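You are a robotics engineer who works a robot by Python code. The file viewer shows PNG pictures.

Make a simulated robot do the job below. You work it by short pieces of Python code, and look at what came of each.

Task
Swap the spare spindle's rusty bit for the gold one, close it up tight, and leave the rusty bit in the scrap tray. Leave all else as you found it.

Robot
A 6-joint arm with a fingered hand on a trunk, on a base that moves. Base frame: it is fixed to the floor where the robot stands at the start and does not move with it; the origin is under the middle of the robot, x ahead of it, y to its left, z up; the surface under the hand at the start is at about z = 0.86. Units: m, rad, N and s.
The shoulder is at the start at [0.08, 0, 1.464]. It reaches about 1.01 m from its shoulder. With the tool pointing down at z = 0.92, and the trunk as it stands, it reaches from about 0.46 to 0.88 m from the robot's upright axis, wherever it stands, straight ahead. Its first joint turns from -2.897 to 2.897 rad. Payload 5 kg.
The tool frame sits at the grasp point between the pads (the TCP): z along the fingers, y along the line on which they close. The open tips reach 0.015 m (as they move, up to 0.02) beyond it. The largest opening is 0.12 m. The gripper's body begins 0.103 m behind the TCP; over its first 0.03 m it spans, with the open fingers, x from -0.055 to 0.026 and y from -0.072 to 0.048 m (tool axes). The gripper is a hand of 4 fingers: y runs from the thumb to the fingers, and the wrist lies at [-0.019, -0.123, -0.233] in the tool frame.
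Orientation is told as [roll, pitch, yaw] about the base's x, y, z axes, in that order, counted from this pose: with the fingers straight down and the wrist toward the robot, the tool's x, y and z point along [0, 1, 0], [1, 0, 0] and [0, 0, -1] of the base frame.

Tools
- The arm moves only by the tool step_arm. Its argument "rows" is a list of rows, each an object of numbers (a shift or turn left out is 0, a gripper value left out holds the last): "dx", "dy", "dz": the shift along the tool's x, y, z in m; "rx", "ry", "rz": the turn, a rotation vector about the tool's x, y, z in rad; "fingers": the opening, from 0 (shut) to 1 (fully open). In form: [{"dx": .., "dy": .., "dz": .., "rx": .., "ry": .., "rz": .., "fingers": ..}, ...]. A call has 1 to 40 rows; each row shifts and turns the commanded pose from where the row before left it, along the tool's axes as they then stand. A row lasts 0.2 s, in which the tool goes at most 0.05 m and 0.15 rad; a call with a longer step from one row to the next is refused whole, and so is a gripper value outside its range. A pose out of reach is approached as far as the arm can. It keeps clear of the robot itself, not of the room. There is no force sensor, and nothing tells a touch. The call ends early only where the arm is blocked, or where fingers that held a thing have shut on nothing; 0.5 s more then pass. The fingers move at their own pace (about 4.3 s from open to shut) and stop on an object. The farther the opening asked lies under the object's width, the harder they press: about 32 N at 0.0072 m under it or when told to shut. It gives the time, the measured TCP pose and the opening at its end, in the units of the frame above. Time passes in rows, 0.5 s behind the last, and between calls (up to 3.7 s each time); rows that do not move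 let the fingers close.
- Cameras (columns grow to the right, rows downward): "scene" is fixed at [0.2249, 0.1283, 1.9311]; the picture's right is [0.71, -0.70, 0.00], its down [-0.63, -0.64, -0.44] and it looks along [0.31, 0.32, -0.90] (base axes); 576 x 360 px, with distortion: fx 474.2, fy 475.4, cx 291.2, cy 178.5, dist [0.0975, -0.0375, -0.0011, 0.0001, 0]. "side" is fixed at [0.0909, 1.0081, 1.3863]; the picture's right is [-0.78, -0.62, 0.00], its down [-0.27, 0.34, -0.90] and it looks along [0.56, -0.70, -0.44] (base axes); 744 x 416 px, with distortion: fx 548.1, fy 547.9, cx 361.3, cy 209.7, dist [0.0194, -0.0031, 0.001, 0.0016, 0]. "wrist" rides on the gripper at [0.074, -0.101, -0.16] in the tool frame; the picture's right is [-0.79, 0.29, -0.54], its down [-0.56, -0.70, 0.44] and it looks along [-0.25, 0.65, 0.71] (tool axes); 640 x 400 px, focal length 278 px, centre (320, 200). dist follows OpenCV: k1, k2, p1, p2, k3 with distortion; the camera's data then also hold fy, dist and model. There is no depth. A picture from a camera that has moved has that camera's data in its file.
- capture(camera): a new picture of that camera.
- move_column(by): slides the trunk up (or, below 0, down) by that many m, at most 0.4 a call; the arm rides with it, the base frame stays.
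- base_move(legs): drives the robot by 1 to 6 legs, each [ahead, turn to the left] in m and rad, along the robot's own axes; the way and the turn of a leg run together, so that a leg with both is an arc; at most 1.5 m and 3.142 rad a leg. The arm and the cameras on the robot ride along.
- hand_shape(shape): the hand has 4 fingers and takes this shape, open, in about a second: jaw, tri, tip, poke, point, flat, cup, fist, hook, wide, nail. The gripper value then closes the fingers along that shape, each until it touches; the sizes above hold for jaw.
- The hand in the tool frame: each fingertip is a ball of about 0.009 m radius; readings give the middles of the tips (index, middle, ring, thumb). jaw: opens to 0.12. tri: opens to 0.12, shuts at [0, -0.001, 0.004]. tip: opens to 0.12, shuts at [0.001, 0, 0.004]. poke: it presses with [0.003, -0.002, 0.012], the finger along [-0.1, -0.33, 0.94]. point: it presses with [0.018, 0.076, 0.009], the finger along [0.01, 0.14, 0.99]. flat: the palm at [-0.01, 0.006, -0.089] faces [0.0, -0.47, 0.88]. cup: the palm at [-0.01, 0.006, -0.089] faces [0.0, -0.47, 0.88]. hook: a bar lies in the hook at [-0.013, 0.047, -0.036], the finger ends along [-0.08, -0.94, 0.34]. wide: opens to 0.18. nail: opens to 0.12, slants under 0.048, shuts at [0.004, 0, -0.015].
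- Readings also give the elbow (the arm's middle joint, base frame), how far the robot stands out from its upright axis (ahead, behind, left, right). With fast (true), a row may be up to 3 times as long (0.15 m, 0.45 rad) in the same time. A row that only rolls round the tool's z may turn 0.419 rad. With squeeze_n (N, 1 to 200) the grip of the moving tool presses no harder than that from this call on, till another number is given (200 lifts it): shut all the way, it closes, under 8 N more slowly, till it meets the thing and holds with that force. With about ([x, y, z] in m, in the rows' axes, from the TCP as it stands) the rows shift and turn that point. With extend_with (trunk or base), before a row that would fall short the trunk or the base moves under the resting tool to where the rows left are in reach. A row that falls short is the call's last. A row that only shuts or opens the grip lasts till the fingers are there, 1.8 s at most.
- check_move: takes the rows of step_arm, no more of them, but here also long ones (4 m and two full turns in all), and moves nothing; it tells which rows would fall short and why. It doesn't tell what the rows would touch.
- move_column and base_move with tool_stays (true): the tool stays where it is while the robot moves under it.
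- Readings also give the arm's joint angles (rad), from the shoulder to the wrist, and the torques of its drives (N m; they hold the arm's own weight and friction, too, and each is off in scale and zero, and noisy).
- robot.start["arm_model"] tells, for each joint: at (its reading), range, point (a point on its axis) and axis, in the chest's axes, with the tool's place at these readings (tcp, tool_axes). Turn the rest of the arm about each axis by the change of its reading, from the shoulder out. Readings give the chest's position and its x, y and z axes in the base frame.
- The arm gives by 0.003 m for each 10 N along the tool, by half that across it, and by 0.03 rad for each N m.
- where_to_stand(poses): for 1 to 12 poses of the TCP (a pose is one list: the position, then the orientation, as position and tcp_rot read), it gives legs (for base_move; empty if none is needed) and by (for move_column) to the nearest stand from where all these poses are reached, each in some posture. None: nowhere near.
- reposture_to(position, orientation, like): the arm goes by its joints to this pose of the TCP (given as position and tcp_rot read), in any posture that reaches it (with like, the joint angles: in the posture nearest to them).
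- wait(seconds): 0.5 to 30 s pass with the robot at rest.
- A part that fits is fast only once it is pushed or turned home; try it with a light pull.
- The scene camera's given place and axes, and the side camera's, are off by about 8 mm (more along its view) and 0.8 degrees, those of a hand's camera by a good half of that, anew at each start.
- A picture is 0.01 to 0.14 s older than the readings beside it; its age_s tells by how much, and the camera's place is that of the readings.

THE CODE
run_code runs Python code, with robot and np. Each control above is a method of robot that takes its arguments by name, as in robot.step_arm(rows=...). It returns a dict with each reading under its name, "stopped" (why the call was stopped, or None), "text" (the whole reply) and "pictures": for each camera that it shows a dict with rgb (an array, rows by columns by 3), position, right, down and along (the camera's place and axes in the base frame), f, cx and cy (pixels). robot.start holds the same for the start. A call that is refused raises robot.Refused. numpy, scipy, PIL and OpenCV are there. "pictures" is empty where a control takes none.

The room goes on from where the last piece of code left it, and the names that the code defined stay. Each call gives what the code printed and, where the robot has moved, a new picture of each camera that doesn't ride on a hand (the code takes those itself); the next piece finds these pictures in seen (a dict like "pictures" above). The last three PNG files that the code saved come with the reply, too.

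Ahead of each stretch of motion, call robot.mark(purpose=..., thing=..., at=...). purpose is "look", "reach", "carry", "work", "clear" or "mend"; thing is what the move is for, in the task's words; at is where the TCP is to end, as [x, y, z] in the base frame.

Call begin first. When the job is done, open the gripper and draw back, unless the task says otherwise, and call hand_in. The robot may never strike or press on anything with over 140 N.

Request:
begin()

```text
The code runs in /workdir/runs/start0.
time_s: 0.0
position: [0.7052, -0.1165, 1.1175]
tcp_rot: [0.0, 0.001, 0.0]
width: 0.1193
shape: jaw
fingertips: [[0.0084, 0.0684, 0.0046], [-0.014, 0.0687, 0.0047], [-0.036, 0.0686, 0.0], [-0.0005, -0.0692, 0.0017]]
joint angles: [0.265, 0.564, 0.0, 1.782, 0.159, -1.714, -0.19]
joint torques: [0.05, 22.63, 0.49, 9.9, 0.23, 1.1, 0.17]
elbow: [0.324, -0.0644, 1.1419]
trunk travel left (down, up): [-0.744, 0.096]
robot x, y, heading: [-0.0, -0.0014, 0.005]
stands out: [0.797, 0.296, 0.338, 0.338]
chest position: [-0.0007, 0.0013, 1.4635]
chest axes: [[1.0, 0.0, -0.0001], [0.0, 1.0, 0.0], [0.0001, 0.0, 1.0]]
at 0 s; pictures: scene, side
```

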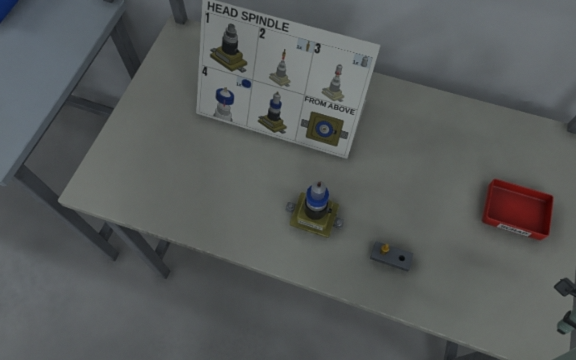

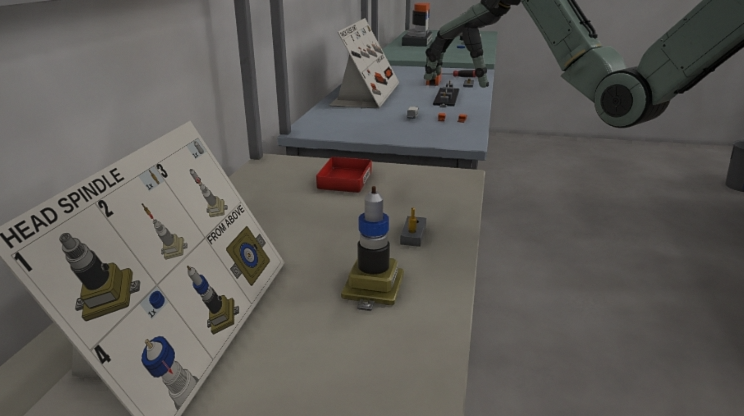

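```python
import cv2, numpy as np
from PIL import Image
print(robot.start.keys())
print(robot.start['arm_model'])
P=robot.start['pictures']
for k,v in P.items(): print(k,{a:b for a,b in v.items() if a!='rgb'})
def crop(img,x0,y0,x1,y1,s,name):
    c=img[y0:y1,x0:x1]
    c=cv2.resize(c,None,fx=s,fy=s,interpolation=cv2.INTER_CUBIC)
    Image.fromarray(c).save(name)
crop(P['scene']['rgb'],185,0,395,165,6,'a.png')
crop(P['side']['rgb'],0,110,300,416,4,'b.png')
crop(P['side']['rgb'],310,150,450,320,7,'c.png')
```

```text
dict_keys(['stopped', 'text', 'time_s', 'position', 'tcp_rot', 'width', 'shape', 'fingertips', 'joint angles', 'joint torques', 'elbow', 'trunk travel left (down, up)', 'robot x, y, heading', 'stands out', 'chest position', 'chest axes', 'pictures', 'arm_model'])
{'at': [0.26477, 0.56322, 0.0, 1.78181, 0.15952, -1.71426, -0.19024], 'range': [[-2.86234, 2.86234], [-1.15192, 2.16421], [0.0, 0.0], [0.03491, 2.56563], [-2.86234, 2.86234], [-2.00713, 2.00713], [-3.00197, 3.00197]], 'point': [[0.0798, 0.0001, 0.1051], [0.0799, 0.0001, 0.0001], [0.1428, -0.017, -0.1032], [0.3212, -0.0654, -0.3235], [0.4224, -0.0928, -0.2751], [0.5819, -0.1361, -0.1135], [0.624, -0.1361, -0.1694]], 'axis': [[0.0001, 0.0, -1.0], [-0.2617, -0.9651, 0.0], [0.0, 0.0, 0.0], [-0.2617, -0.9651, 0.0], [0.69, -0.1871, 0.6993], [-0.1511, -0.982, -0.1136], [0.602, -0.0003, -0.7985]], 'slides': [False, False, False, False, False, False, False], 'tcp': [0.7048, -0.1167, -0.3465], 'tool_axes': [[0.0001, 1.0, -0.0002], [1.0, -0.0001, 0.0002], [0.0002, -0.0002, -1.0]]}
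scene {'position': array([0.2249, 0.1283, 1.9311]), 'right': array([ 0.7108, -0.7034,  0.    ]), 'down': array([-0.6304, -0.6369, -0.4438]), 'along': array([ 0.3122,  0.3154, -0.8961]), 'f': 474.2, 'cx': 291.2, 'cy': 178.5, 'fy': 475.4, 'dist': array([ 0.0975, -0.0375, -0.0011,  0.0001,  0.    ]), 'model': 'radial', 'age_s': 0.045}
wrist {'position': array([ 0.6036, -0.0442,  1.2789]), 'right': array([ 0.289 , -0.7888,  0.5425]), 'down': array([-0.7   , -0.5607, -0.4422]), 'along': array([ 0.653 , -0.2519, -0.7142]), 'f': 277.6, 'cx': 320.0, 'cy': 200.0, 'age_s': 0.05}
side {'position': array([0.0909, 1.0081, 1.3863]), 'right': array([-0.7814, -0.6241,  0.    ]), 'down': array([-0.2727,  0.3414, -0.8995]), 'along': array([ 0.5613, -0.7028, -0.437 ]), 'f': 548.1, 'cx': 361.3, 'cy': 209.7, 'fy': 547.9, 'dist': array([ 0.0194, -0.0031,  0.001 ,  0.0016,  0.    ]), 'model': 'radial', 'age_s': 0.044}
at 0 s; pictures: a.png, b.png, c.png
```

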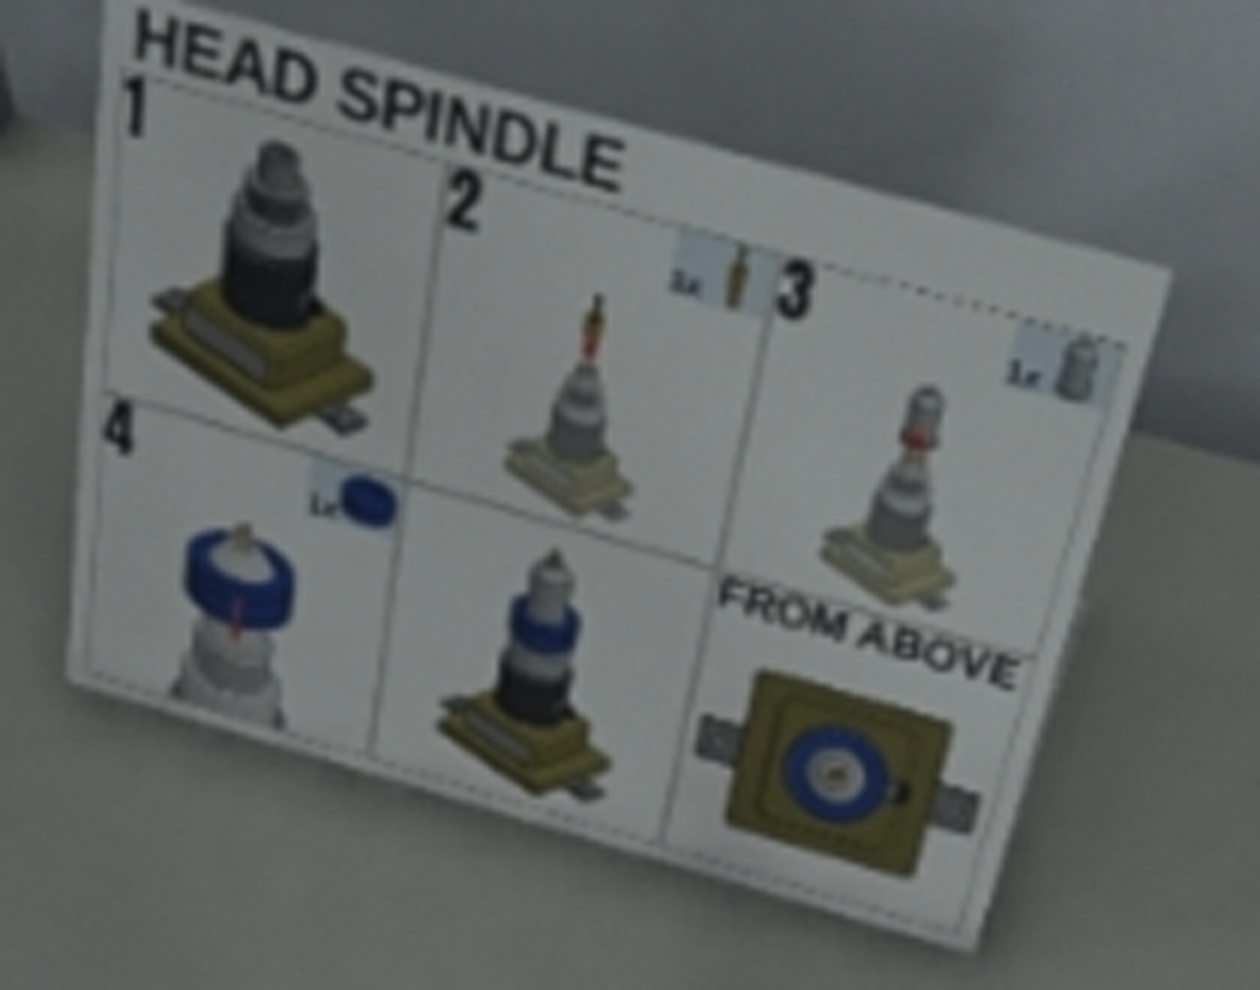

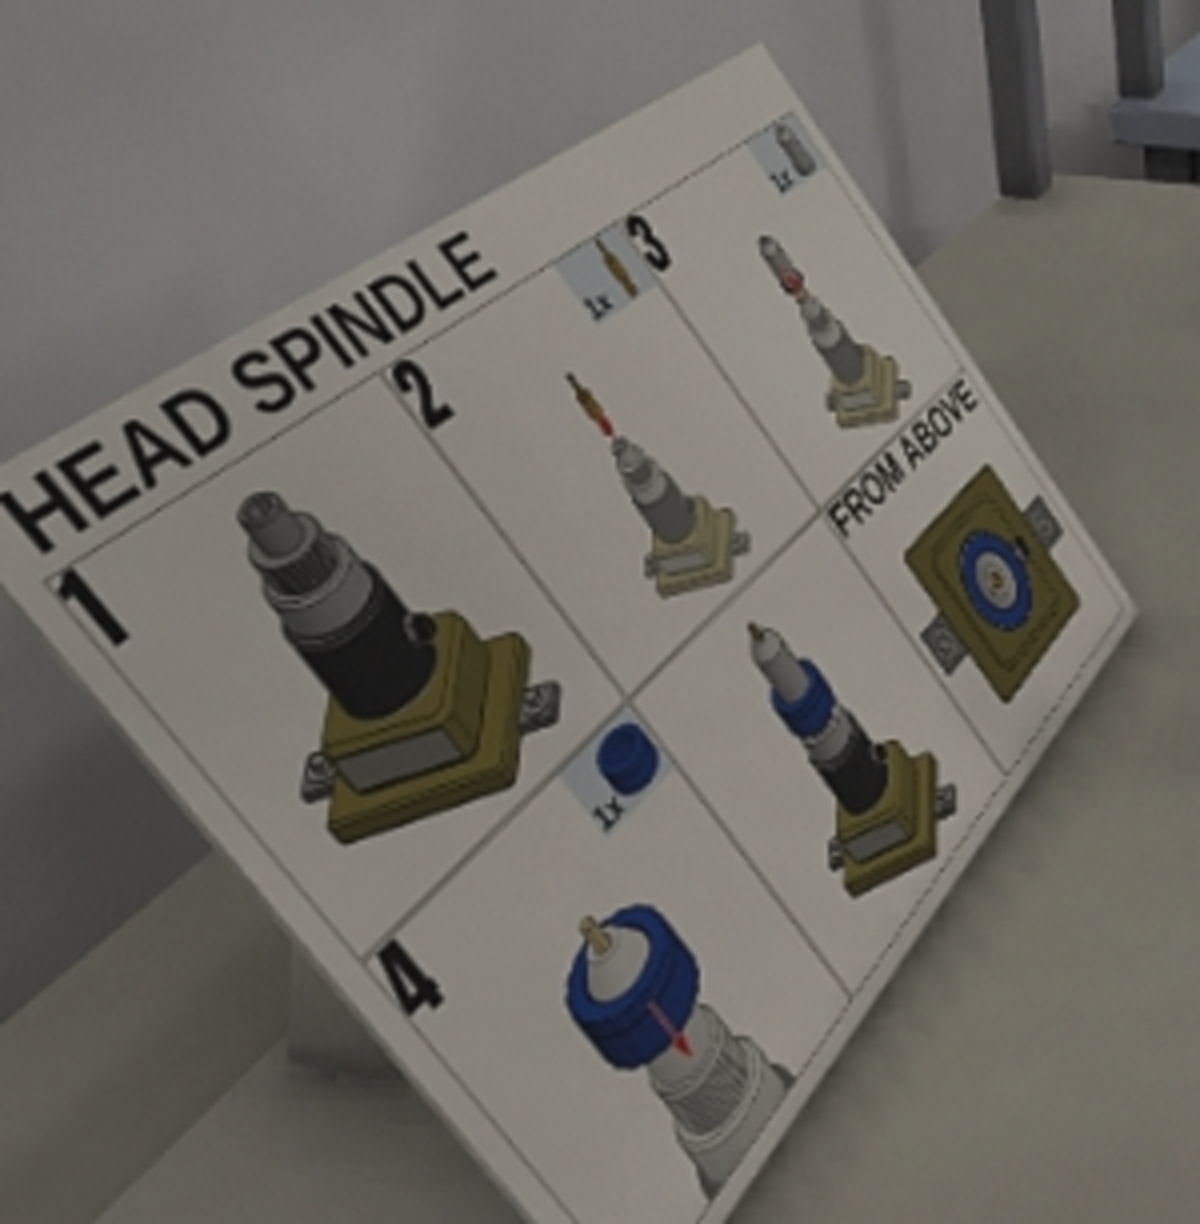

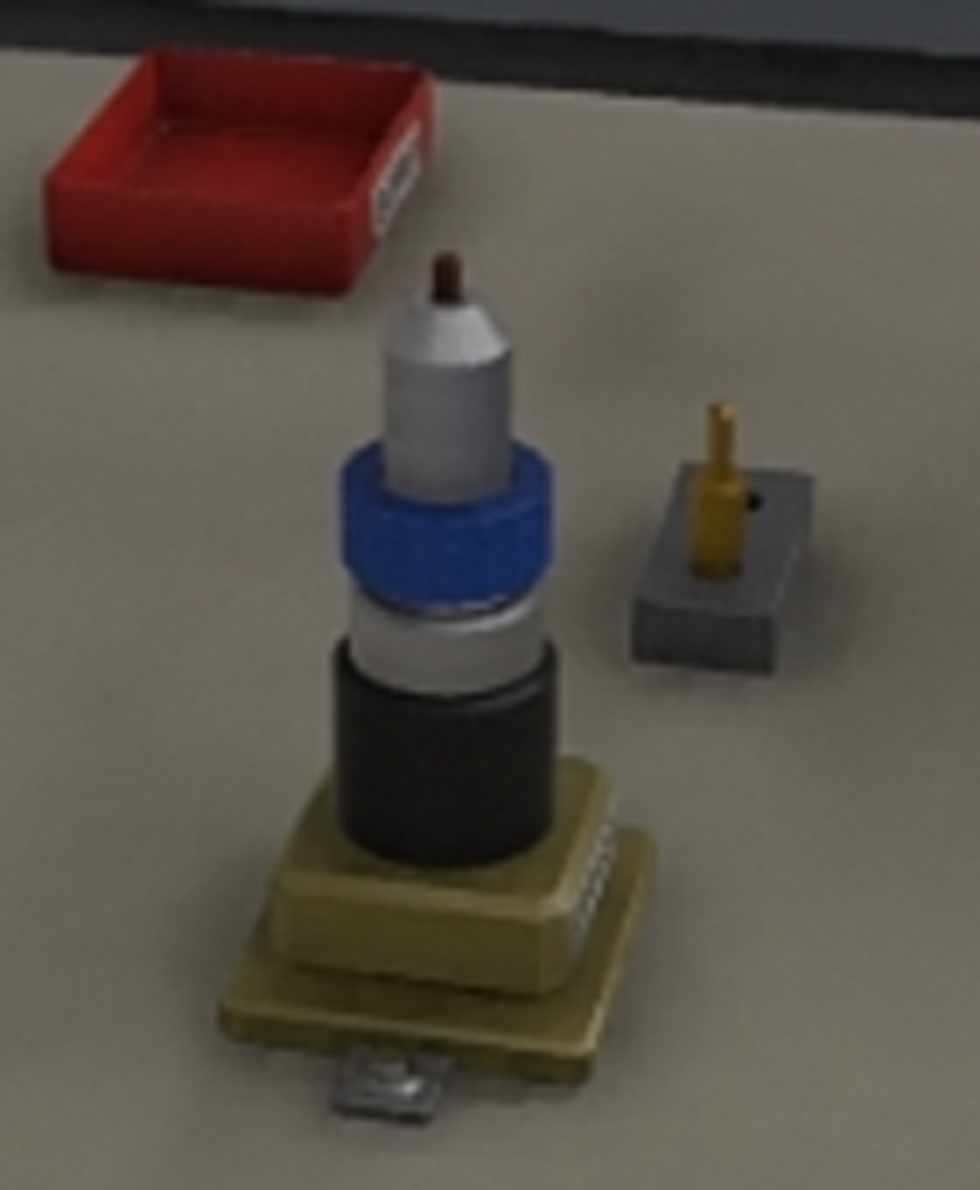

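```python
def avg(cam,n=8):
    ims=[];
    for i in range(n):
        r=robot.capture(camera=cam); p=r['pictures'][cam]; ims.append(p['rgb'].astype(float))
    p=dict(p); p['rgb']=np.clip(np.mean(ims,0),0,255).astype(np.uint8); 
    return p
r=robot.capture(camera='scene'); print(r['text'])
S0={c:avg(c,4) for c in ['scene','side','wrist']}
r=robot.capture(camera='scene'); print(r['text'])
def gam(img,g=0.7): return (255*(img/255.)**g).astype(np.uint8)
crop(gam(S0['scene']['rgb']),275,165,425,285,8,'a.png')
crop(gam(S0['wrist']['rgb']),0,0,640,400,2,'b.png')
crop(gam(S0['scene']['rgb']),460,160,576,360,5,'c.png')
```

```text
taken
taken
at 0 s; pictures: a.png, b.png, c.png
```

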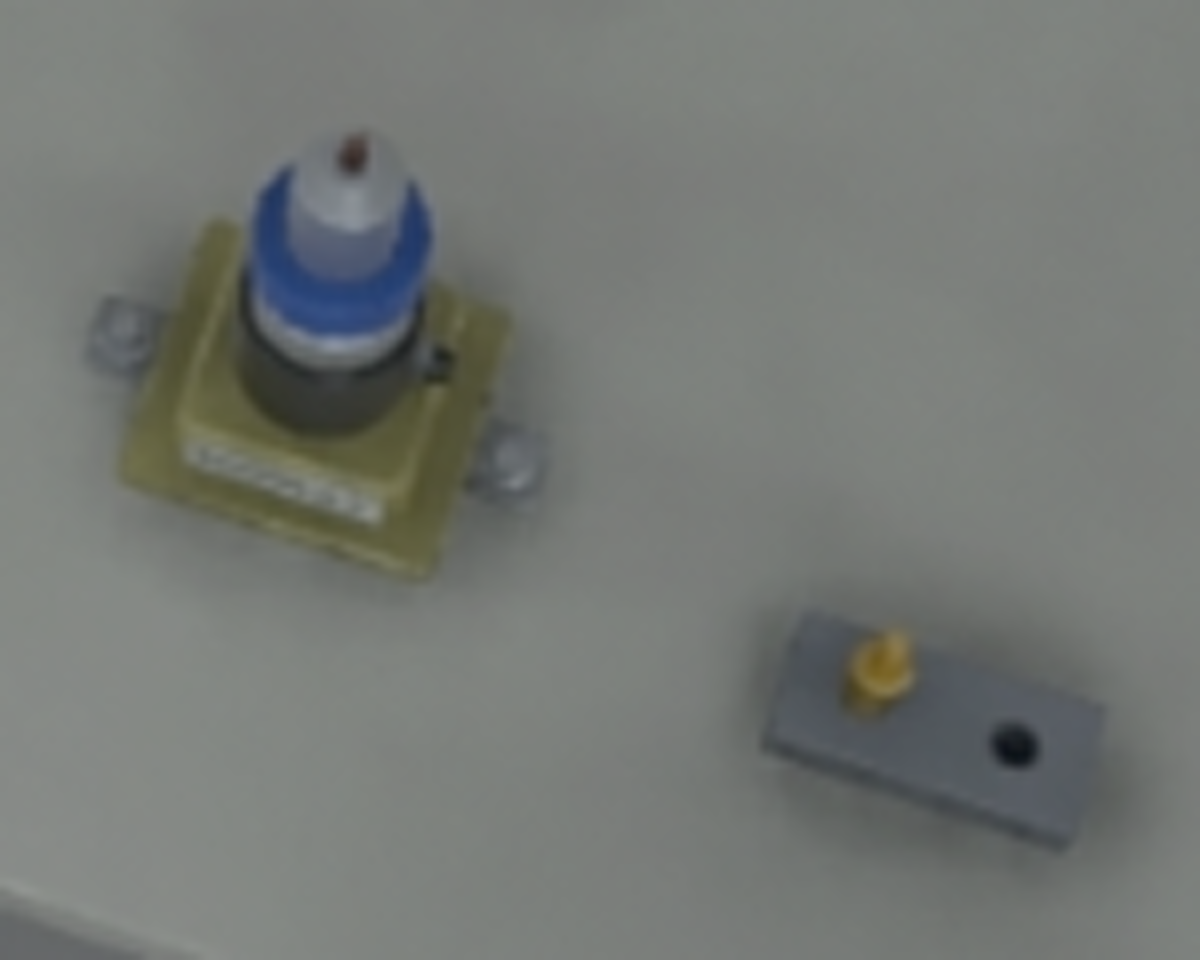

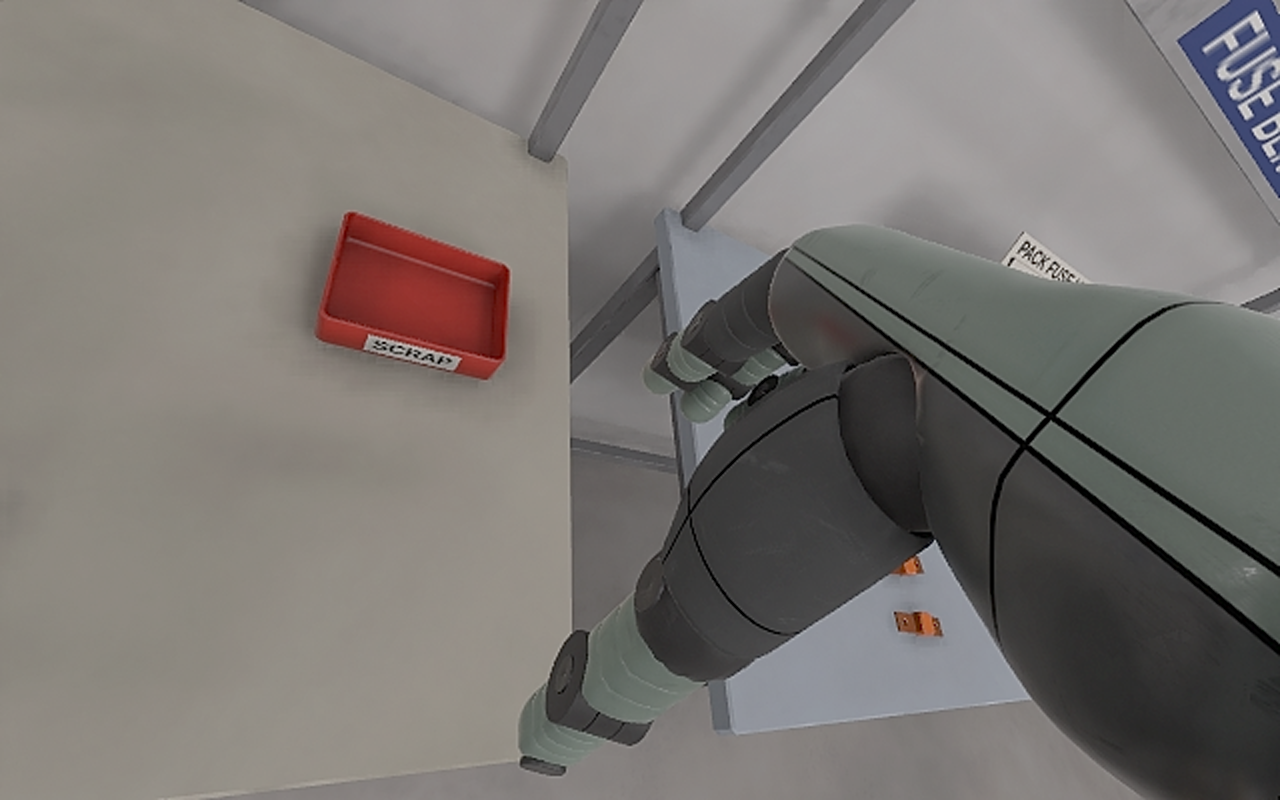

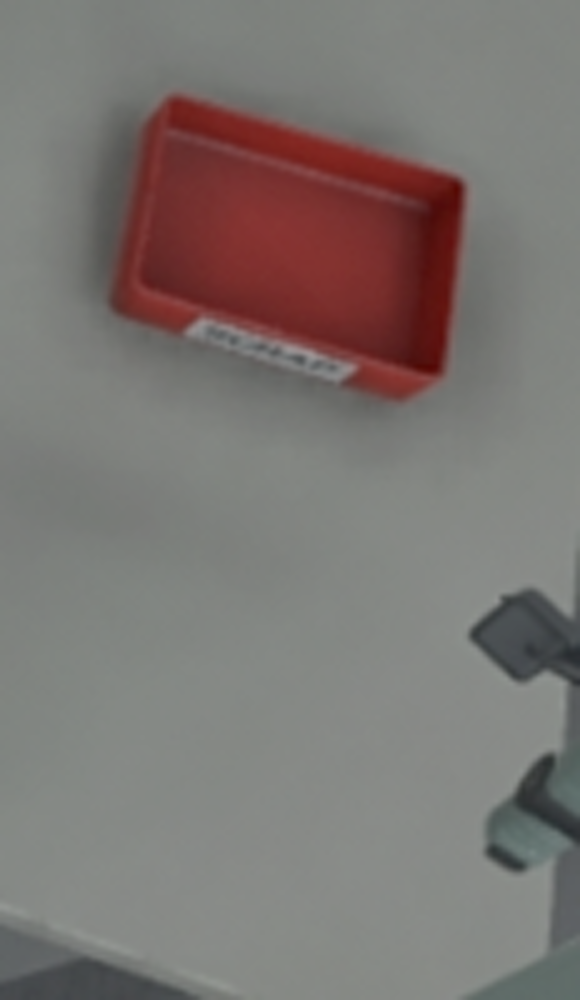

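```python
from scipy.spatial.transform import Rotation as Rot
from scipy.optimize import least_squares
np.set_printoptions(precision=4,suppress=True,linewidth=160)
def KD(p):
    K=np.array([[p['f'],0,p['cx']],[0,p.get('fy',p['f']),p['cy']],[0,0,1.]])
    return K,np.array(p.get('dist',np.zeros(5)),float)
def Rc(p): return np.array([p['right'],p['down'],p['along']]).T
def ray(p,uv):
    K,D=KD(p)
    n=cv2.undistortPoints(np.array([[uv]],float),K,D)[0,0]
    d=Rc(p)@np.array([n[0],n[1],1]); return np.array(p['position']),d/np.linalg.norm(d)
def proj(p,X):
    K,D=KD(p); X=np.atleast_2d(X).astype(float)
    c=(X-p['position'])@Rc(p)
    uv,_=cv2.projectPoints(c,np.zeros(3),np.zeros(3),K,D); return uv[:,0]
def onz(p,uv,z):
    o,d=ray(p,uv); return o+d*(z-o[2])/d[2]
def tri(obs):
    A=np.zeros((3,3));b=np.zeros(3);rs=[]
    for p,uv in obs:
        o,d=ray(p,uv);M=np.eye(3)-np.outer(d,d);A+=M;b+=M@o;rs.append((o,M))
    X=np.linalg.solve(A,b); return X,[round(float(np.linalg.norm(M@(X-o))),4) for o,M in rs]
sc,sd,wr=S0['scene'],S0['side'],S0['wrist']
def U(x0,y0,s): return lambda u,v:(x0+(u+.5)/s-.5,y0+(v+.5)/s-.5)
a=U(275,165,8); c=U(310,150,7); t=U(460,160,5); w=U(0,0,2)
print('rust tip',tri([(sc,a(357,140)),(sd,c(447,257))]))
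print('gold tip',tri([(sc,a(898,640)),(sd,c(722,405))]))
print('hole',tri([(sc,a(1014,745)),(sd,c(747,500))]))
print('bolt L',tri([(sc,a(125,332)),(sd,c(394,1072))]))
print('block c1',tri([(sc,a(806,610)),(sd,c(636,600))]))
print('block c2',tri([(sc,a(765,735)),(sd,c(778,612))]))
print('block c3',tri([(sc,a(1072,833)),(sd,c(815,475))]))
print('block c4',tri([(sc,a(1106,708)),(sd,c(682,465))]))
print('tray1',tri([(sc,t(172,95)),(sd,c(48,182)),(wr,w(347,212))]))
print('tray2',tri([(sc,t(466,178)),(sd,c(155,50)),(wr,w(511,265))]))
print('tray3',tri([(sc,t(445,375)),(sd,c(432,68)),(wr,w(504,362))]))
print('tray4',tri([(sc,t(135,285)),(sd,c(355,203)),(wr,w(320,313))]))
for uv in [(59,201),(168,19),(576,125),(510,360)]: print(onz(sc,uv,.86))
for uv in [(486,170),(466,415),(262,154)]: print(onz(sd,uv,.86))
for uv in [(567,157),(575,755),(160,799),(240,0)]: print(onz(wr,w(*uv),.86))
```

```text
rust tip (array([0.564 , 0.3902, 1.0502]), [0.0032, 0.0032])
gold tip (array([0.6027, 0.2164, 0.9372]), [0.0037, 0.0037])
hole (array([0.6193, 0.1779, 0.8884]), [0.0054, 0.0054])
bolt L (array([0.5346, 0.4466, 0.8773]), [0.0038, 0.0038])
block c1 (array([0.6097, 0.2449, 0.8871]), [0.0041, 0.0041])
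block c2 (array([0.5735, 0.2291, 0.8886]), [0.0035, 0.0035])
block c3 (array([0.6124, 0.1512, 0.8876]), [0.0044, 0.0044])
block c4 (array([0.648 , 0.1671, 0.886 ]), [0.0044, 0.0044])
tray1 (array([0.9372, 0.1324, 0.8874]), [0.0182, 0.0076, 0.0143])
tray2 (array([0.996 , 0.0095, 0.8888]), [0.0214, 0.0073, 0.0188])
tray3 (array([ 0.8998, -0.0359,  0.8898]), [0.0208, 0.0062, 0.0176])
tray4 (array([0.84  , 0.0873, 0.8902]), [0.0183, 0.0083, 0.0142])
[0.1568 0.8564 0.86  ]
[0.7085 1.1359 0.86  ]
[1.2297 0.0962 0.86  ]
[ 0.6255 -0.111   0.86  ]
[ 0.6621 -0.222   0.86  ]
[0.303  0.5352 0.86  ]
[1.2038 0.057  0.86  ]
[1.2557 0.0254 0.86  ]
[ 0.6715 -0.2483  0.86  ]
[ 0.5758 -0.0363  0.86  ]
[1.1093 0.3401 0.86  ]
at 0 s; pictures: none, as the robot has not moved
```

```python
AM=robot.start['arm_model']
q0=np.array(AM['at']); pts=np.array(AM['point']); axs=np.array(AM['axis']); rng=np.array(AM['range'])
R0=np.array([[0,1,0],[1,0,0],[0,0,-1.]]).T
def Rtool(rpy): return Rot.from_euler('xyz',rpy).as_matrix()@R0
def fk(q,chest=np.array([-0.0007,0.0013,1.4635]),allp=False):
    R=np.eye(3);t=np.zeros(3);out=[]
    for i in range(7):
        out.append(R@pts[i]+t+chest)
        if i==2: continue
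        Ri=Rot.from_rotvec(axs[i]/np.linalg.norm(axs[i])*(q[i]-q0[i])).as_matrix()
        t=t+R@(pts[i]-Ri@pts[i]);R=R@Ri
    p=R@np.array(AM['tcp'])+t+chest; Rt=R@np.array(AM['tool_axes']).T
    return (p,Rt,np.array(out)) if allp else (p,Rt)
idx=[0,1,3,4,5,6]
def ik(p,R,qi,chest=np.array([-0.0007,0.0013,1.4635])):
    def f(x):
        q=np.zeros(7);q[idx]=x;pp,RR=fk(q,chest)
        return np.r_[pp-p,0.3*Rot.from_matrix(RR@R.T).as_rotvec()]
    s=least_squares(f,np.clip(qi[idx],rng[idx,0]+1e-4,rng[idx,1]-1e-4),bounds=(rng[idx,0],rng[idx,1]))
    q=np.zeros(7);q[idx]=s.x;return q,np.linalg.norm(s.fun)
for dz in [0,0.09]:
  ch=np.array([-0.0007,0.0013,1.4635+dz]); print('dz',dz)
  for sg in [1,-1]:
    q=q0.copy()
    for k in range(0,13):
        y=0.6+sg*k*0.3
        q,e=ik(np.array([.564,.39,.99]),Rtool([0,0,y]),q,ch)
        print(round(y,2),q,round(e,4),fk(q,ch,True)[2][3])
        if e>0.01:break
```

```text
dz 0
0.6 [-0.6555  0.3602  0.      1.7036 -0.0338 -1.419   0.0495] 0.0 [0.2217 0.1109 1.0962]
0.9 [-0.5845  0.3843  0.      1.6656  0.1897 -1.4309 -0.2817] 0.0 [0.2364 0.1054 1.1007]
1.2 [-0.5275  0.4368  0.      1.5809  0.3855 -1.4913 -0.5986] 0.0 [0.2583 0.1057 1.111 ]
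1.5 [-0.4906  0.5122  0.      1.4545  0.5346 -1.5832 -0.8964] 0.0 [0.2849 0.1112 1.1277]
1.8 [-0.4749  0.6052  0.      1.2917  0.6284 -1.6883 -1.1815] 0.0 [0.3135 0.1218 1.1508]
2.1 [-0.4785  0.7126  0.      1.0952  0.6634 -1.7898 -1.466 ] 0.0 [0.3415 0.1374 1.1808]
2.4 [-0.4979  0.8353  0.      0.8604  0.6378 -1.8689 -1.7631] 0.0 [0.3672 0.1579 1.2191]
2.7 [-0.5296  0.9902  0.      0.5486  0.5508 -1.8901 -2.0882] 0.0 [0.3913 0.1841 1.2726]
3.0 [-0.5699  1.1558  0.      0.208   0.4207 -1.838  -2.416 ] 0.0086 [0.406  0.2108 1.3348]
3.3 [-0.616   1.1634  0.      0.208   0.2874 -1.9083 -2.6632] 0.0197 [0.3968 0.2262 1.3378]
0.6 [-0.6555  0.3602  0.      1.7036 -0.0338 -1.419   0.0495] 0.0 [0.2217 0.1109 1.0962]
0.3 [-0.7297  0.3675  0.      1.6922 -0.255  -1.4627  0.379 ] 0.0 [0.2151 0.1229 1.0975]
0.0 [-0.7954  0.4052  0.      1.6322 -0.4443 -1.5539  0.6917] 0.0 [0.2164 0.1413 1.1047]
-0.3 [-0.8436  0.4688  0.      1.5277 -0.5831 -1.6738  0.985 ] 0.0 [0.2244 0.1646 1.1179]
-0.6 [-0.8706  0.5529  0.      1.384  -0.6627 -1.8027  1.2682] 0.0 [0.2382 0.19   1.1374]
-0.9 [-0.8771  0.6528  0.      1.2057 -0.6784 -1.923   1.556 ] 0.0 [0.257  0.2151 1.1637]
-1.2 [-0.8654  0.7709  0.      0.9801 -0.6261 -2.0071  1.8666] 0.0025 [0.2811 0.2385 1.1985]
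-1.5 [-0.8396  0.951   0.      0.6148 -0.4987 -2.0071  2.2284] 0.0084 [0.3155 0.2648 1.2585]
-1.8 [-0.8042  1.1502  0.      0.208  -0.3332 -1.914   2.5813] 0.0002 [0.348  0.2805 1.3326]
-2.1 [-0.761   1.1597  0.      0.208  -0.1828 -1.9565  2.8397] 0.0145 [0.3607 0.2694 1.3363]
dz 0.09
0.6 [-0.6555  0.3033  0.      1.517  -0.0362 -1.1756  0.0583] 0.0 [0.2048 0.098  1.1766]
0.9 [-0.5845  0.3299  0.      1.4776  0.2022 -1.193  -0.3305] 0.0 [0.2197 0.0943 1.181 ]
1.2 [-0.5275  0.3881  0.      1.3886  0.4035 -1.2688 -0.6927] 0.0 [0.2433 0.0969 1.1914]
1.5 [-0.4906  0.4732  0.      1.2525  0.546  -1.3763 -1.0206] 0.0 [0.2732 0.105  1.2088]
1.8 [-0.4749  0.5814  0.      1.0689  0.6258 -1.4882 -1.326 ] 0.0 [0.3068 0.1184 1.2346]
2.1 [-0.4785  0.7158  0.      0.8255  0.6449 -1.5778 -1.629 ] 0.0 [0.3422 0.1378 1.2717]
2.4 [-0.4979  0.9228  0.      0.4164  0.6055 -1.5781 -1.9724] 0.0 [0.3849 0.1676 1.3387]
2.7 [-0.5301  1.0337  0.      0.2081  0.5196 -1.5964 -2.2484] 0.0174 [0.3981 0.1882 1.3785]
0.6 [-0.6555  0.3033  0.      1.517  -0.0362 -1.1756  0.0583] 0.0 [0.2048 0.098  1.1766]
0.3 [-0.7297  0.3113  0.      1.5052 -0.2696 -1.2278  0.4435] 0.0 [0.1996 0.109  1.1779]
0.0 [-0.7954  0.353   0.      1.4427 -0.4577 -1.3362  0.7977] 0.0 [0.2031 0.1278 1.1849]
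-0.3 [-0.8436  0.4241  0.      1.3319 -0.5828 -1.4727  1.1172] 0.0 [0.214  0.1529 1.1984]
-0.6 [-0.8706  0.52    0.      1.1743 -0.6426 -1.6097  1.4166] 0.0 [0.2312 0.1817 1.2195]
-0.9 [-0.8771  0.6391  0.      0.9664 -0.6383 -1.7224  1.7155] 0.0 [0.2543 0.212  1.2499]
-1.2 [-0.8658  0.7923  0.      0.6791 -0.5717 -1.7777  2.0338] 0.0 [0.2846 0.2428 1.2952]
-1.5 [-0.84    1.0255  0.      0.208  -0.4505 -1.6871  2.3893] 0.0068 [0.3249 0.2755 1.3755]
-1.8 [-0.8038  1.0401  0.      0.208  -0.3207 -1.7544  2.6189] 0.0254 [0.3365 0.2683 1.3809]
at 0 s; pictures: none, as the robot has not moved
```

```python
print('card top right',tri([(sc,(380,45)),(sd,(191,121))]))
print('card bot right',tri([(sc,(347.5,158.5)),(sd,(285,262))]))
sdA=avg('side',12); scA=avg('scene',12)
crop(gam(sdA['rgb']),345,178,405,282,12,'a.png')
crop(gam(sdA['rgb']),50,222,150,326,11,'b.png')
crop(gam(sdA['rgb']),125,280,215,416,9,'c.png')
ax=np.array([.564,.390])
for z in np.arange(0.9,1.06,0.01):
    uv=proj(sd,[ax[0],ax[1],z])[0]; print(round(z,3),((uv-np.array([345,178])+.5)*12-.5).round(), 'mm/px12', round(1000*((np.r_[ax,z]-sd['position'])@sd['along'])/548/12,4))
```

```text
card top right (array([0.8624, 0.5001, 1.1265]), [0.0062, 0.0062])
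card bot right (array([0.7284, 0.4367, 0.8749]), [0.0055, 0.0055])
0.9 [ 317. 1088.] mm/px12 0.1388
0.91 [ 318. 1026.] mm/px12 0.1381
0.92 [318. 964.] mm/px12 0.1374
0.93 [319. 901.] mm/px12 0.1368
0.94 [319. 837.] mm/px12 0.1361
0.95 [320. 773.] mm/px12 0.1354
0.96 [320. 708.] mm/px12 0.1348
0.97 [321. 643.] mm/px12 0.1341
0.98 [322. 576.] mm/px12 0.1334
0.99 [322. 510.] mm/px12 0.1328
1.0 [323. 442.] mm/px12 0.1321
1.01 [323. 374.] mm/px12 0.1314
1.02 [324. 305.] mm/px12 0.1308
1.03 [325. 236.] mm/px12 0.1301
1.04 [325. 166.] mm/px12 0.1295
1.05 [326.  95.] mm/px12 0.1288
1.06 [327.  23.] mm/px12 0.1281
at 0 s; pictures: a.png, b.png, c.png
```

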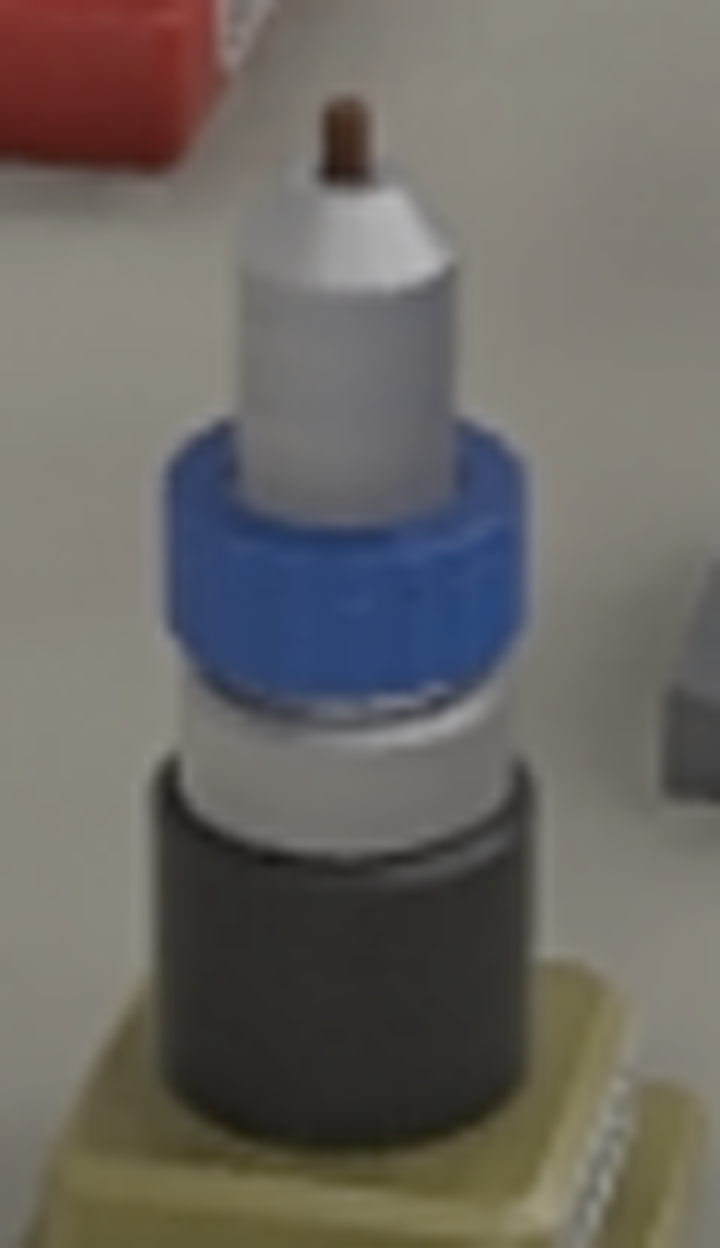

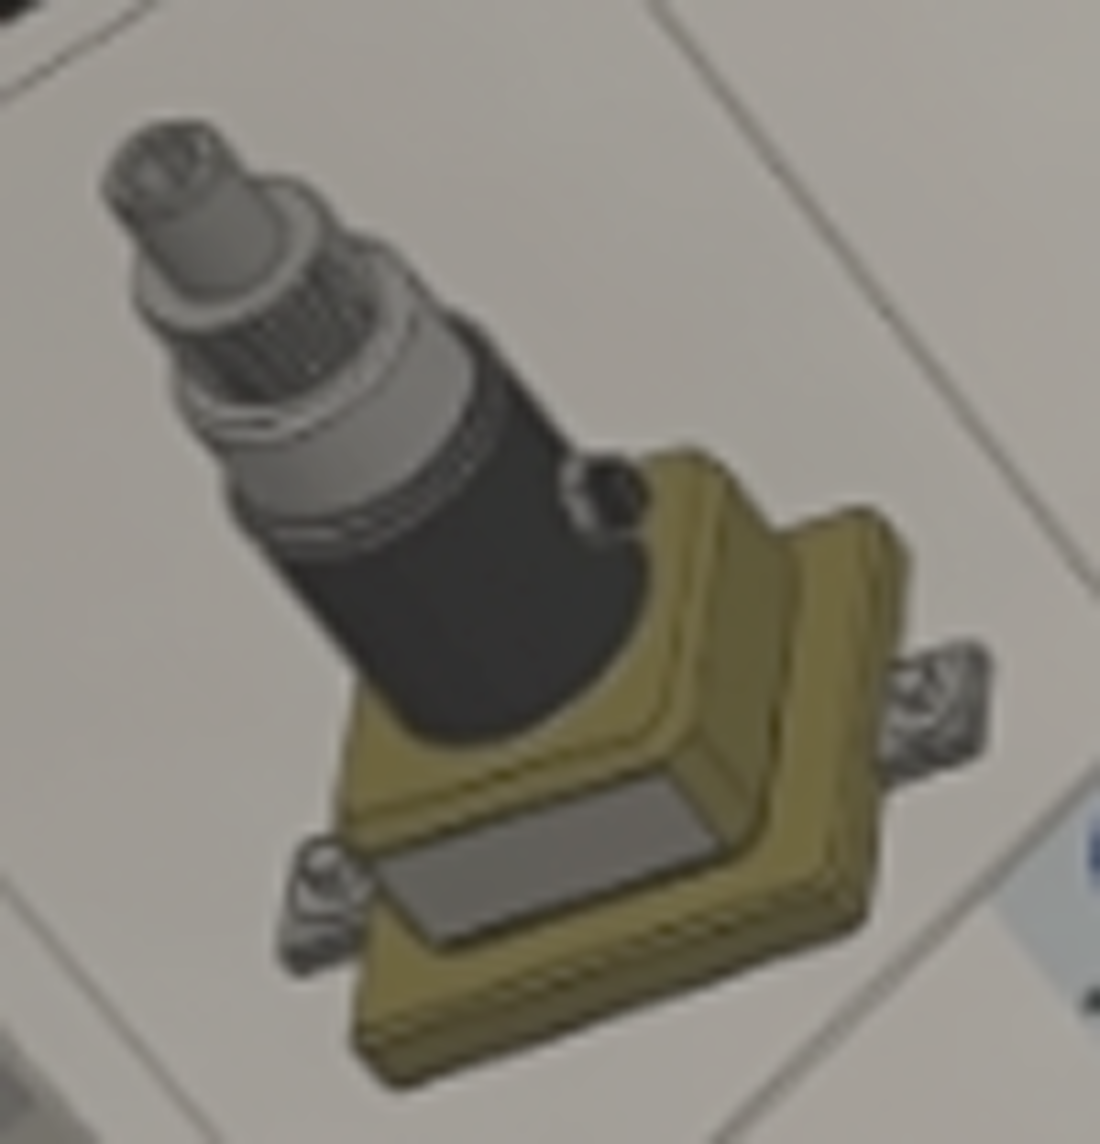

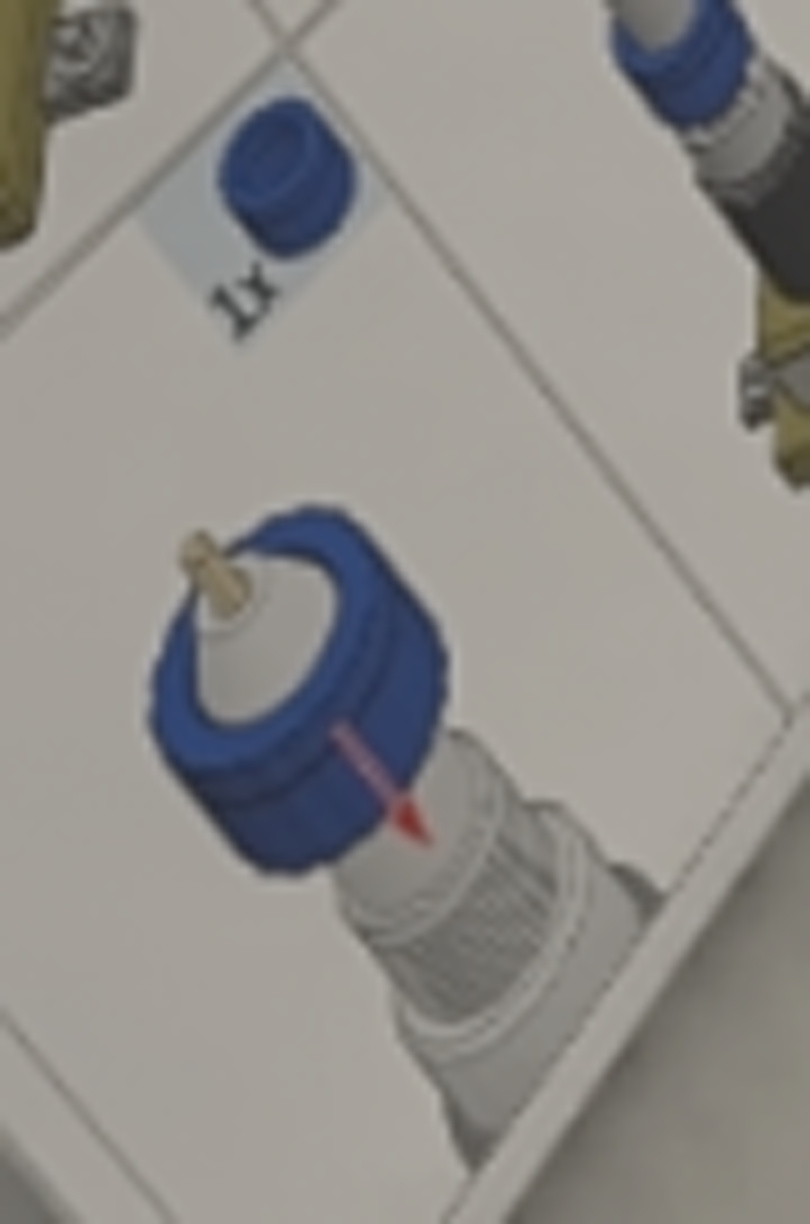

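```python
LOG=[];VIEWS={}
cmd={'p':np.array([0.705,-0.1166,1.1173]),'R':Rtool([0,0,0]),'f':1.0}
def show(r):
    print('t',r['time_s'],'stopped',r['stopped'],'pos',r['position'],'rot',r['tcp_rot'],'w',r['width'])
    print('  cmd',cmd['p'],Rot.from_matrix(cmd['R']@R0.T).as_euler('xyz'),'tips',r['fingertips'])
    print('  q',r['joint angles'],'tau',r['joint torques'],'chest',r['chest position'])
def mkrows(way):
    # way: list of (p,R,f) absolute poses, one per row
    p,R=cmd['p'].copy(),cmd['R'].copy();rows=[]
    for pp,RR,f in way:
        d=R.T@(pp-p); rv=Rot.from_matrix(R.T@RR).as_rotvec()
        row={k:float(round(v,6)) for k,v in zip(['dx','dy','dz','rx','ry','rz'],np.r_[d,rv]) if abs(v)>5e-7}
        if f is not None: row['fingers']=float(f)
        if not row: row={'dx':0.0}
        rows.append(row);p,R=pp,RR
    return rows
def run(way,quiet=False,**kw):
    rows=mkrows(way)
    r=robot.step_arm(rows=rows,**kw)
    cmd['p'],cmd['R']=np.array(way[-1][0]),way[-1][1]
    for w_ in way:
        if w_[2] is not None: cmd['f']=w_[2]
    LOG.append((dict(cmd),{k:v for k,v in r.items() if k!='pictures'}))
    if not quiet or r['stopped']: show(r)
    if r['stopped']: print(r['text'])
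    return r
def seg(p0,Ra,p1,Rb,f=None,v=0.035,wv=0.12,n=None):
    p0=np.array(p0,float);p1=np.array(p1,float)
    rv=Rot.from_matrix(Rb@Ra.T).as_rotvec()
    if n is None: n=max(1,int(np.ceil(max(np.linalg.norm(p1-p0)/v,np.linalg.norm(rv)/wv)-1e-9)))
    return [(p0+(p1-p0)*k/n,Rot.from_rotvec(rv*k/n).as_matrix()@Ra,f) for k in range(1,n+1)]
def Y(y): return Rtool([0,0,y])
def path(*legs):
    p,R=cmd['p'],cmd['R'];way=[]
    for L in legs:
        L=dict(L);p1=np.array(L.pop('p',p),float);R1=L.pop('R',R)
        if 'yaw' in L: R1=Y(L.pop('yaw'))
        way+=seg(p,R,p1,R1,**L);p,R=p1,R1
    return way
def snap(name,n=4):
    VIEWS[name]={c:avg(c,n) for c in ['wrist','side','scene']}
    VIEWS[name]['cmd']=dict(cmd);VIEWS[name]['r']=LOG[-1][1]
    return VIEWS[name]
VIEWS['start']={'wrist':wr,'side':sdA,'scene':scA,'cmd':dict(cmd),'r':{k:v for k,v in robot.start.items() if k!='pictures'}}
robot.mark(purpose='reach',thing="spindle's blue nut",at=[0.564,0.39,0.98])
r=robot.hand_shape(shape='tri'); show(r)
r=run(path(dict(p=[0.607,0.235,1.105],yaw=-0.5,f=0.66)))
print(r['text'])
V=snap('v1')
crop(gam(V['wrist']['rgb']),0,0,640,400,2,'a.png')
```

```text
t 0.9 stopped None pos [0.7051, -0.1165, 1.1176] rot [0.0, 0.001, 0.0] w 0.1185
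  cmd [ 0.705  -0.1166  1.1173] [0. 0. 0.] tips [[0.0107, 0.0676, 0.0038], [-0.012, 0.069, 0.0051], [-0.0333, -0.0083, -0.0631], [0.0007, -0.0704, 0.0016]]
  q [0.265, 0.564, 0.0, 1.782, 0.159, -1.714, -0.19] tau [0.01, 22.4, 0.47, 9.39, 0.23, 1.02, 0.19] chest [-0.0007, 0.0013, 1.4635]
t 3.7 stopped None pos [0.6081, 0.2342, 1.1065] rot [0.002, -0.002, -0.499] w 0.0787
  cmd [0.607 0.235 1.105] [ 0.   0.  -0.5] tips [[0.0116, 0.0479, 0.0048], [-0.0106, 0.0488, 0.0049], [-0.0336, -0.0075, -0.0642], [-0.0005, -0.0487, 0.0038]]
  q [-0.592, 0.494, 0.0, 1.866, -0.613, -1.948, 0.738] tau [-0.45, 20.53, 0.43, 9.02, -0.87, 0.81, 0.22] chest [-0.0004, 0.0008, 1.4634]
time_s: 3.7
position: [0.6081, 0.2342, 1.1065]
tcp_rot: [0.002, -0.002, -0.499]
width: 0.0787
shape: tri
fingertips: [[0.0116, 0.0479, 0.0048], [-0.0106, 0.0488, 0.0049], [-0.0336, -0.0075, -0.0642], [-0.0005, -0.0487, 0.0038]]
joint angles: [-0.592, 0.494, 0.0, 1.866, -0.613, -1.948, 0.738]
joint torques: [-0.45, 20.53, 0.43, 9.02, -0.87, 0.81, 0.22]
elbow: [0.267, 0.1272, 1.1261]
joints allow a turn about the tool's z of: [0.175, -2.094]
trunk travel left (down, up): [-0.744, 0.096]
robot x, y, heading: [-0.0, -0.0014, 0.005]
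stands out: [0.683, 0.296, 0.374, 0.338]
chest position: [-0.0004, 0.0008, 1.4634]
chest axes: [[1.0, 0.0, -0.0003], [0.0, 1.0, 0.0004], [0.0003, -0.0004, 1.0]]
at 4 s; pictures: scene, side, a.png
```

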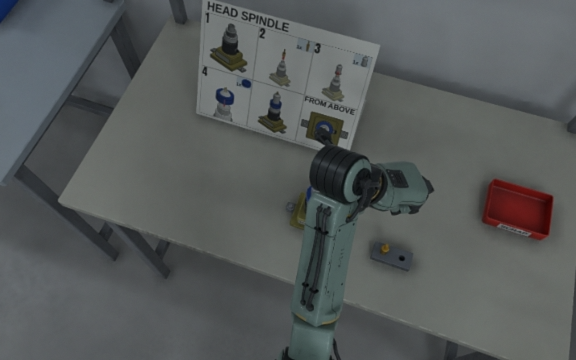

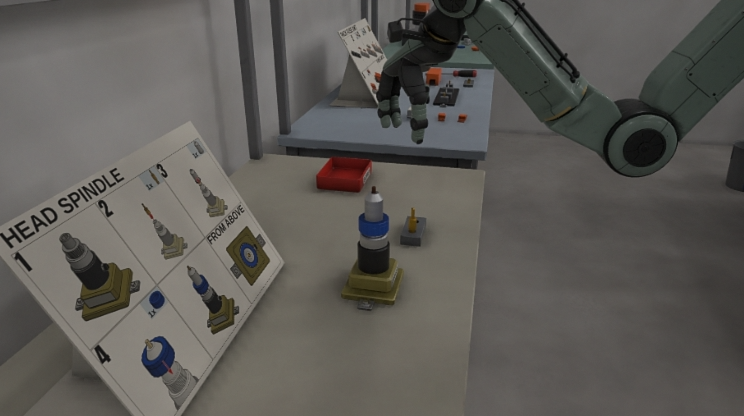

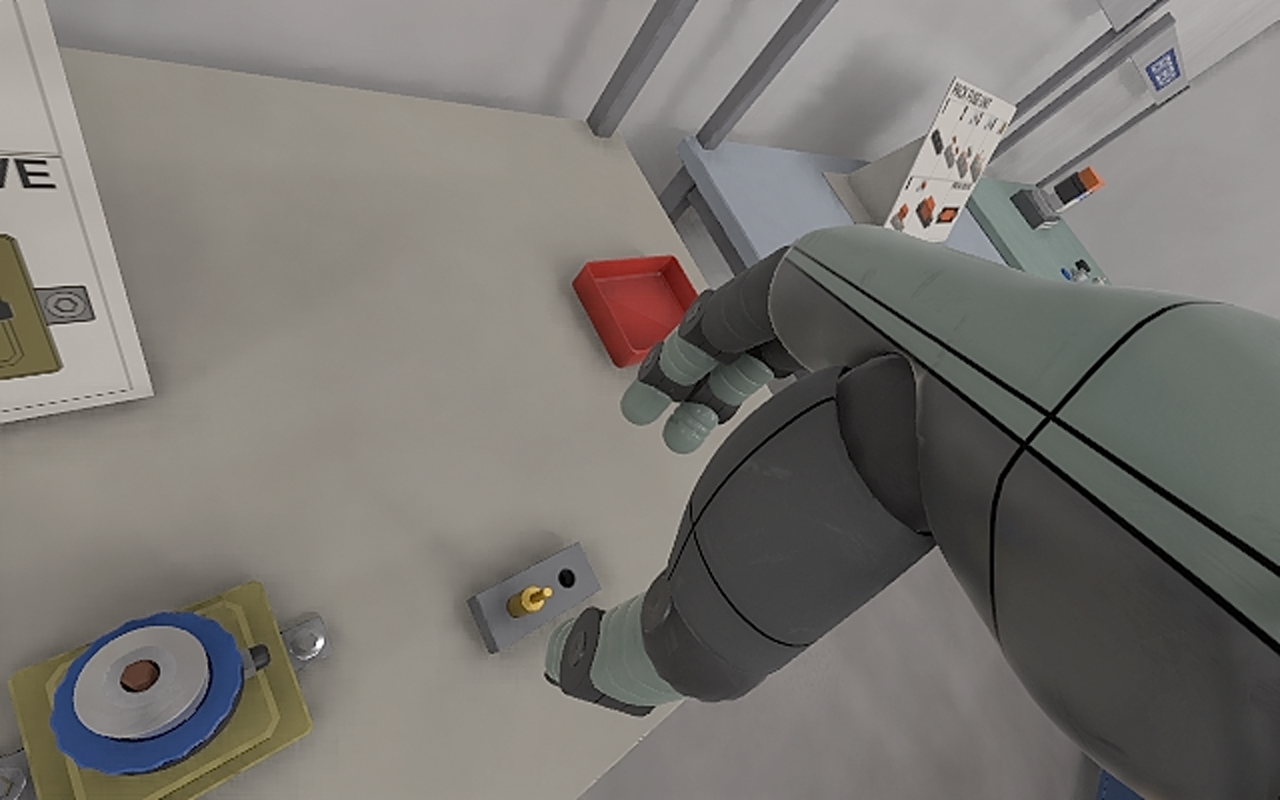

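```python
w1=V['wrist'];print(w1['position'],w1['along'])
for z in [1.035,1.04,1.05]: print(onz(w1,w(138,676),z))
print(onz(w1,w(147,692),.985))
print('gold',onz(w1,w(546,592),.93),onz(w1,w(566,578),.88))
qq=np.array(r['joint angles'])
for z,y in [(1.085,-0.6),(1.085,-0.7),(1.03,-0.7),(0.98,-0.7),(0.98,-0.8),(0.98,2.3),(0.98,2.45)]:
    print(z,y,ik(np.array([.564,.39,z]),Y(y),qq))
crop(gam(w1['rgb']),0,270,180,400,7,'a.png')
crop(gam(w1['rgb']),220,255,320,340,12,'b.png')
crop(gam(V['side']['rgb']),360,60,450,155,11,'c.png')
```

```text
[0.5537 0.3455 1.2665] [ 0.4558 -0.5328 -0.713 ]
[0.5752 0.3686 1.035 ]
[0.5747 0.3681 1.04  ]
[0.5738 0.3671 1.05  ]
[0.5744 0.3699 0.985 ]
gold [0.6145 0.1892 0.93  ] [0.6332 0.1492 0.88  ]
1.085 -0.6 (array([-0.8706,  0.6407,  0.    ,  1.5225, -0.7104, -1.9781,  1.1173]), np.float64(5.479173304681425e-09))
1.085 -0.7 (array([-0.8747,  0.6661,  0.    ,  1.4675, -0.73  , -2.0071,  1.2095]), np.float64(0.0028958500495179246))
1.03 -0.7 (array([-0.8749,  0.6139,  0.    ,  1.3972, -0.6953, -1.9208,  1.2975]), np.float64(6.003680126850415e-14))
0.98 -0.7 (array([-0.8749,  0.5788,  0.    ,  1.3087, -0.6709, -1.8247,  1.3793]), np.float64(4.906530974701164e-12))
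0.98 -0.8 (array([-0.8771,  0.6126,  0.    ,  1.2486, -0.6755, -1.865 ,  1.4754]), np.float64(2.6853034559018875e-11))
0.98 2.3 (array([-0.4899,  0.7909,  0.    ,  0.9173,  0.6485, -1.8242, -1.6794]), np.float64(1.170514091968088e-14))
0.98 2.45 (array([-0.5025,  0.8589,  0.    ,  0.7847,  0.6222, -1.8535, -1.8333]), np.float64(3.504126448808285e-11))
at 4 s; pictures: a.png, b.png, c.png
```

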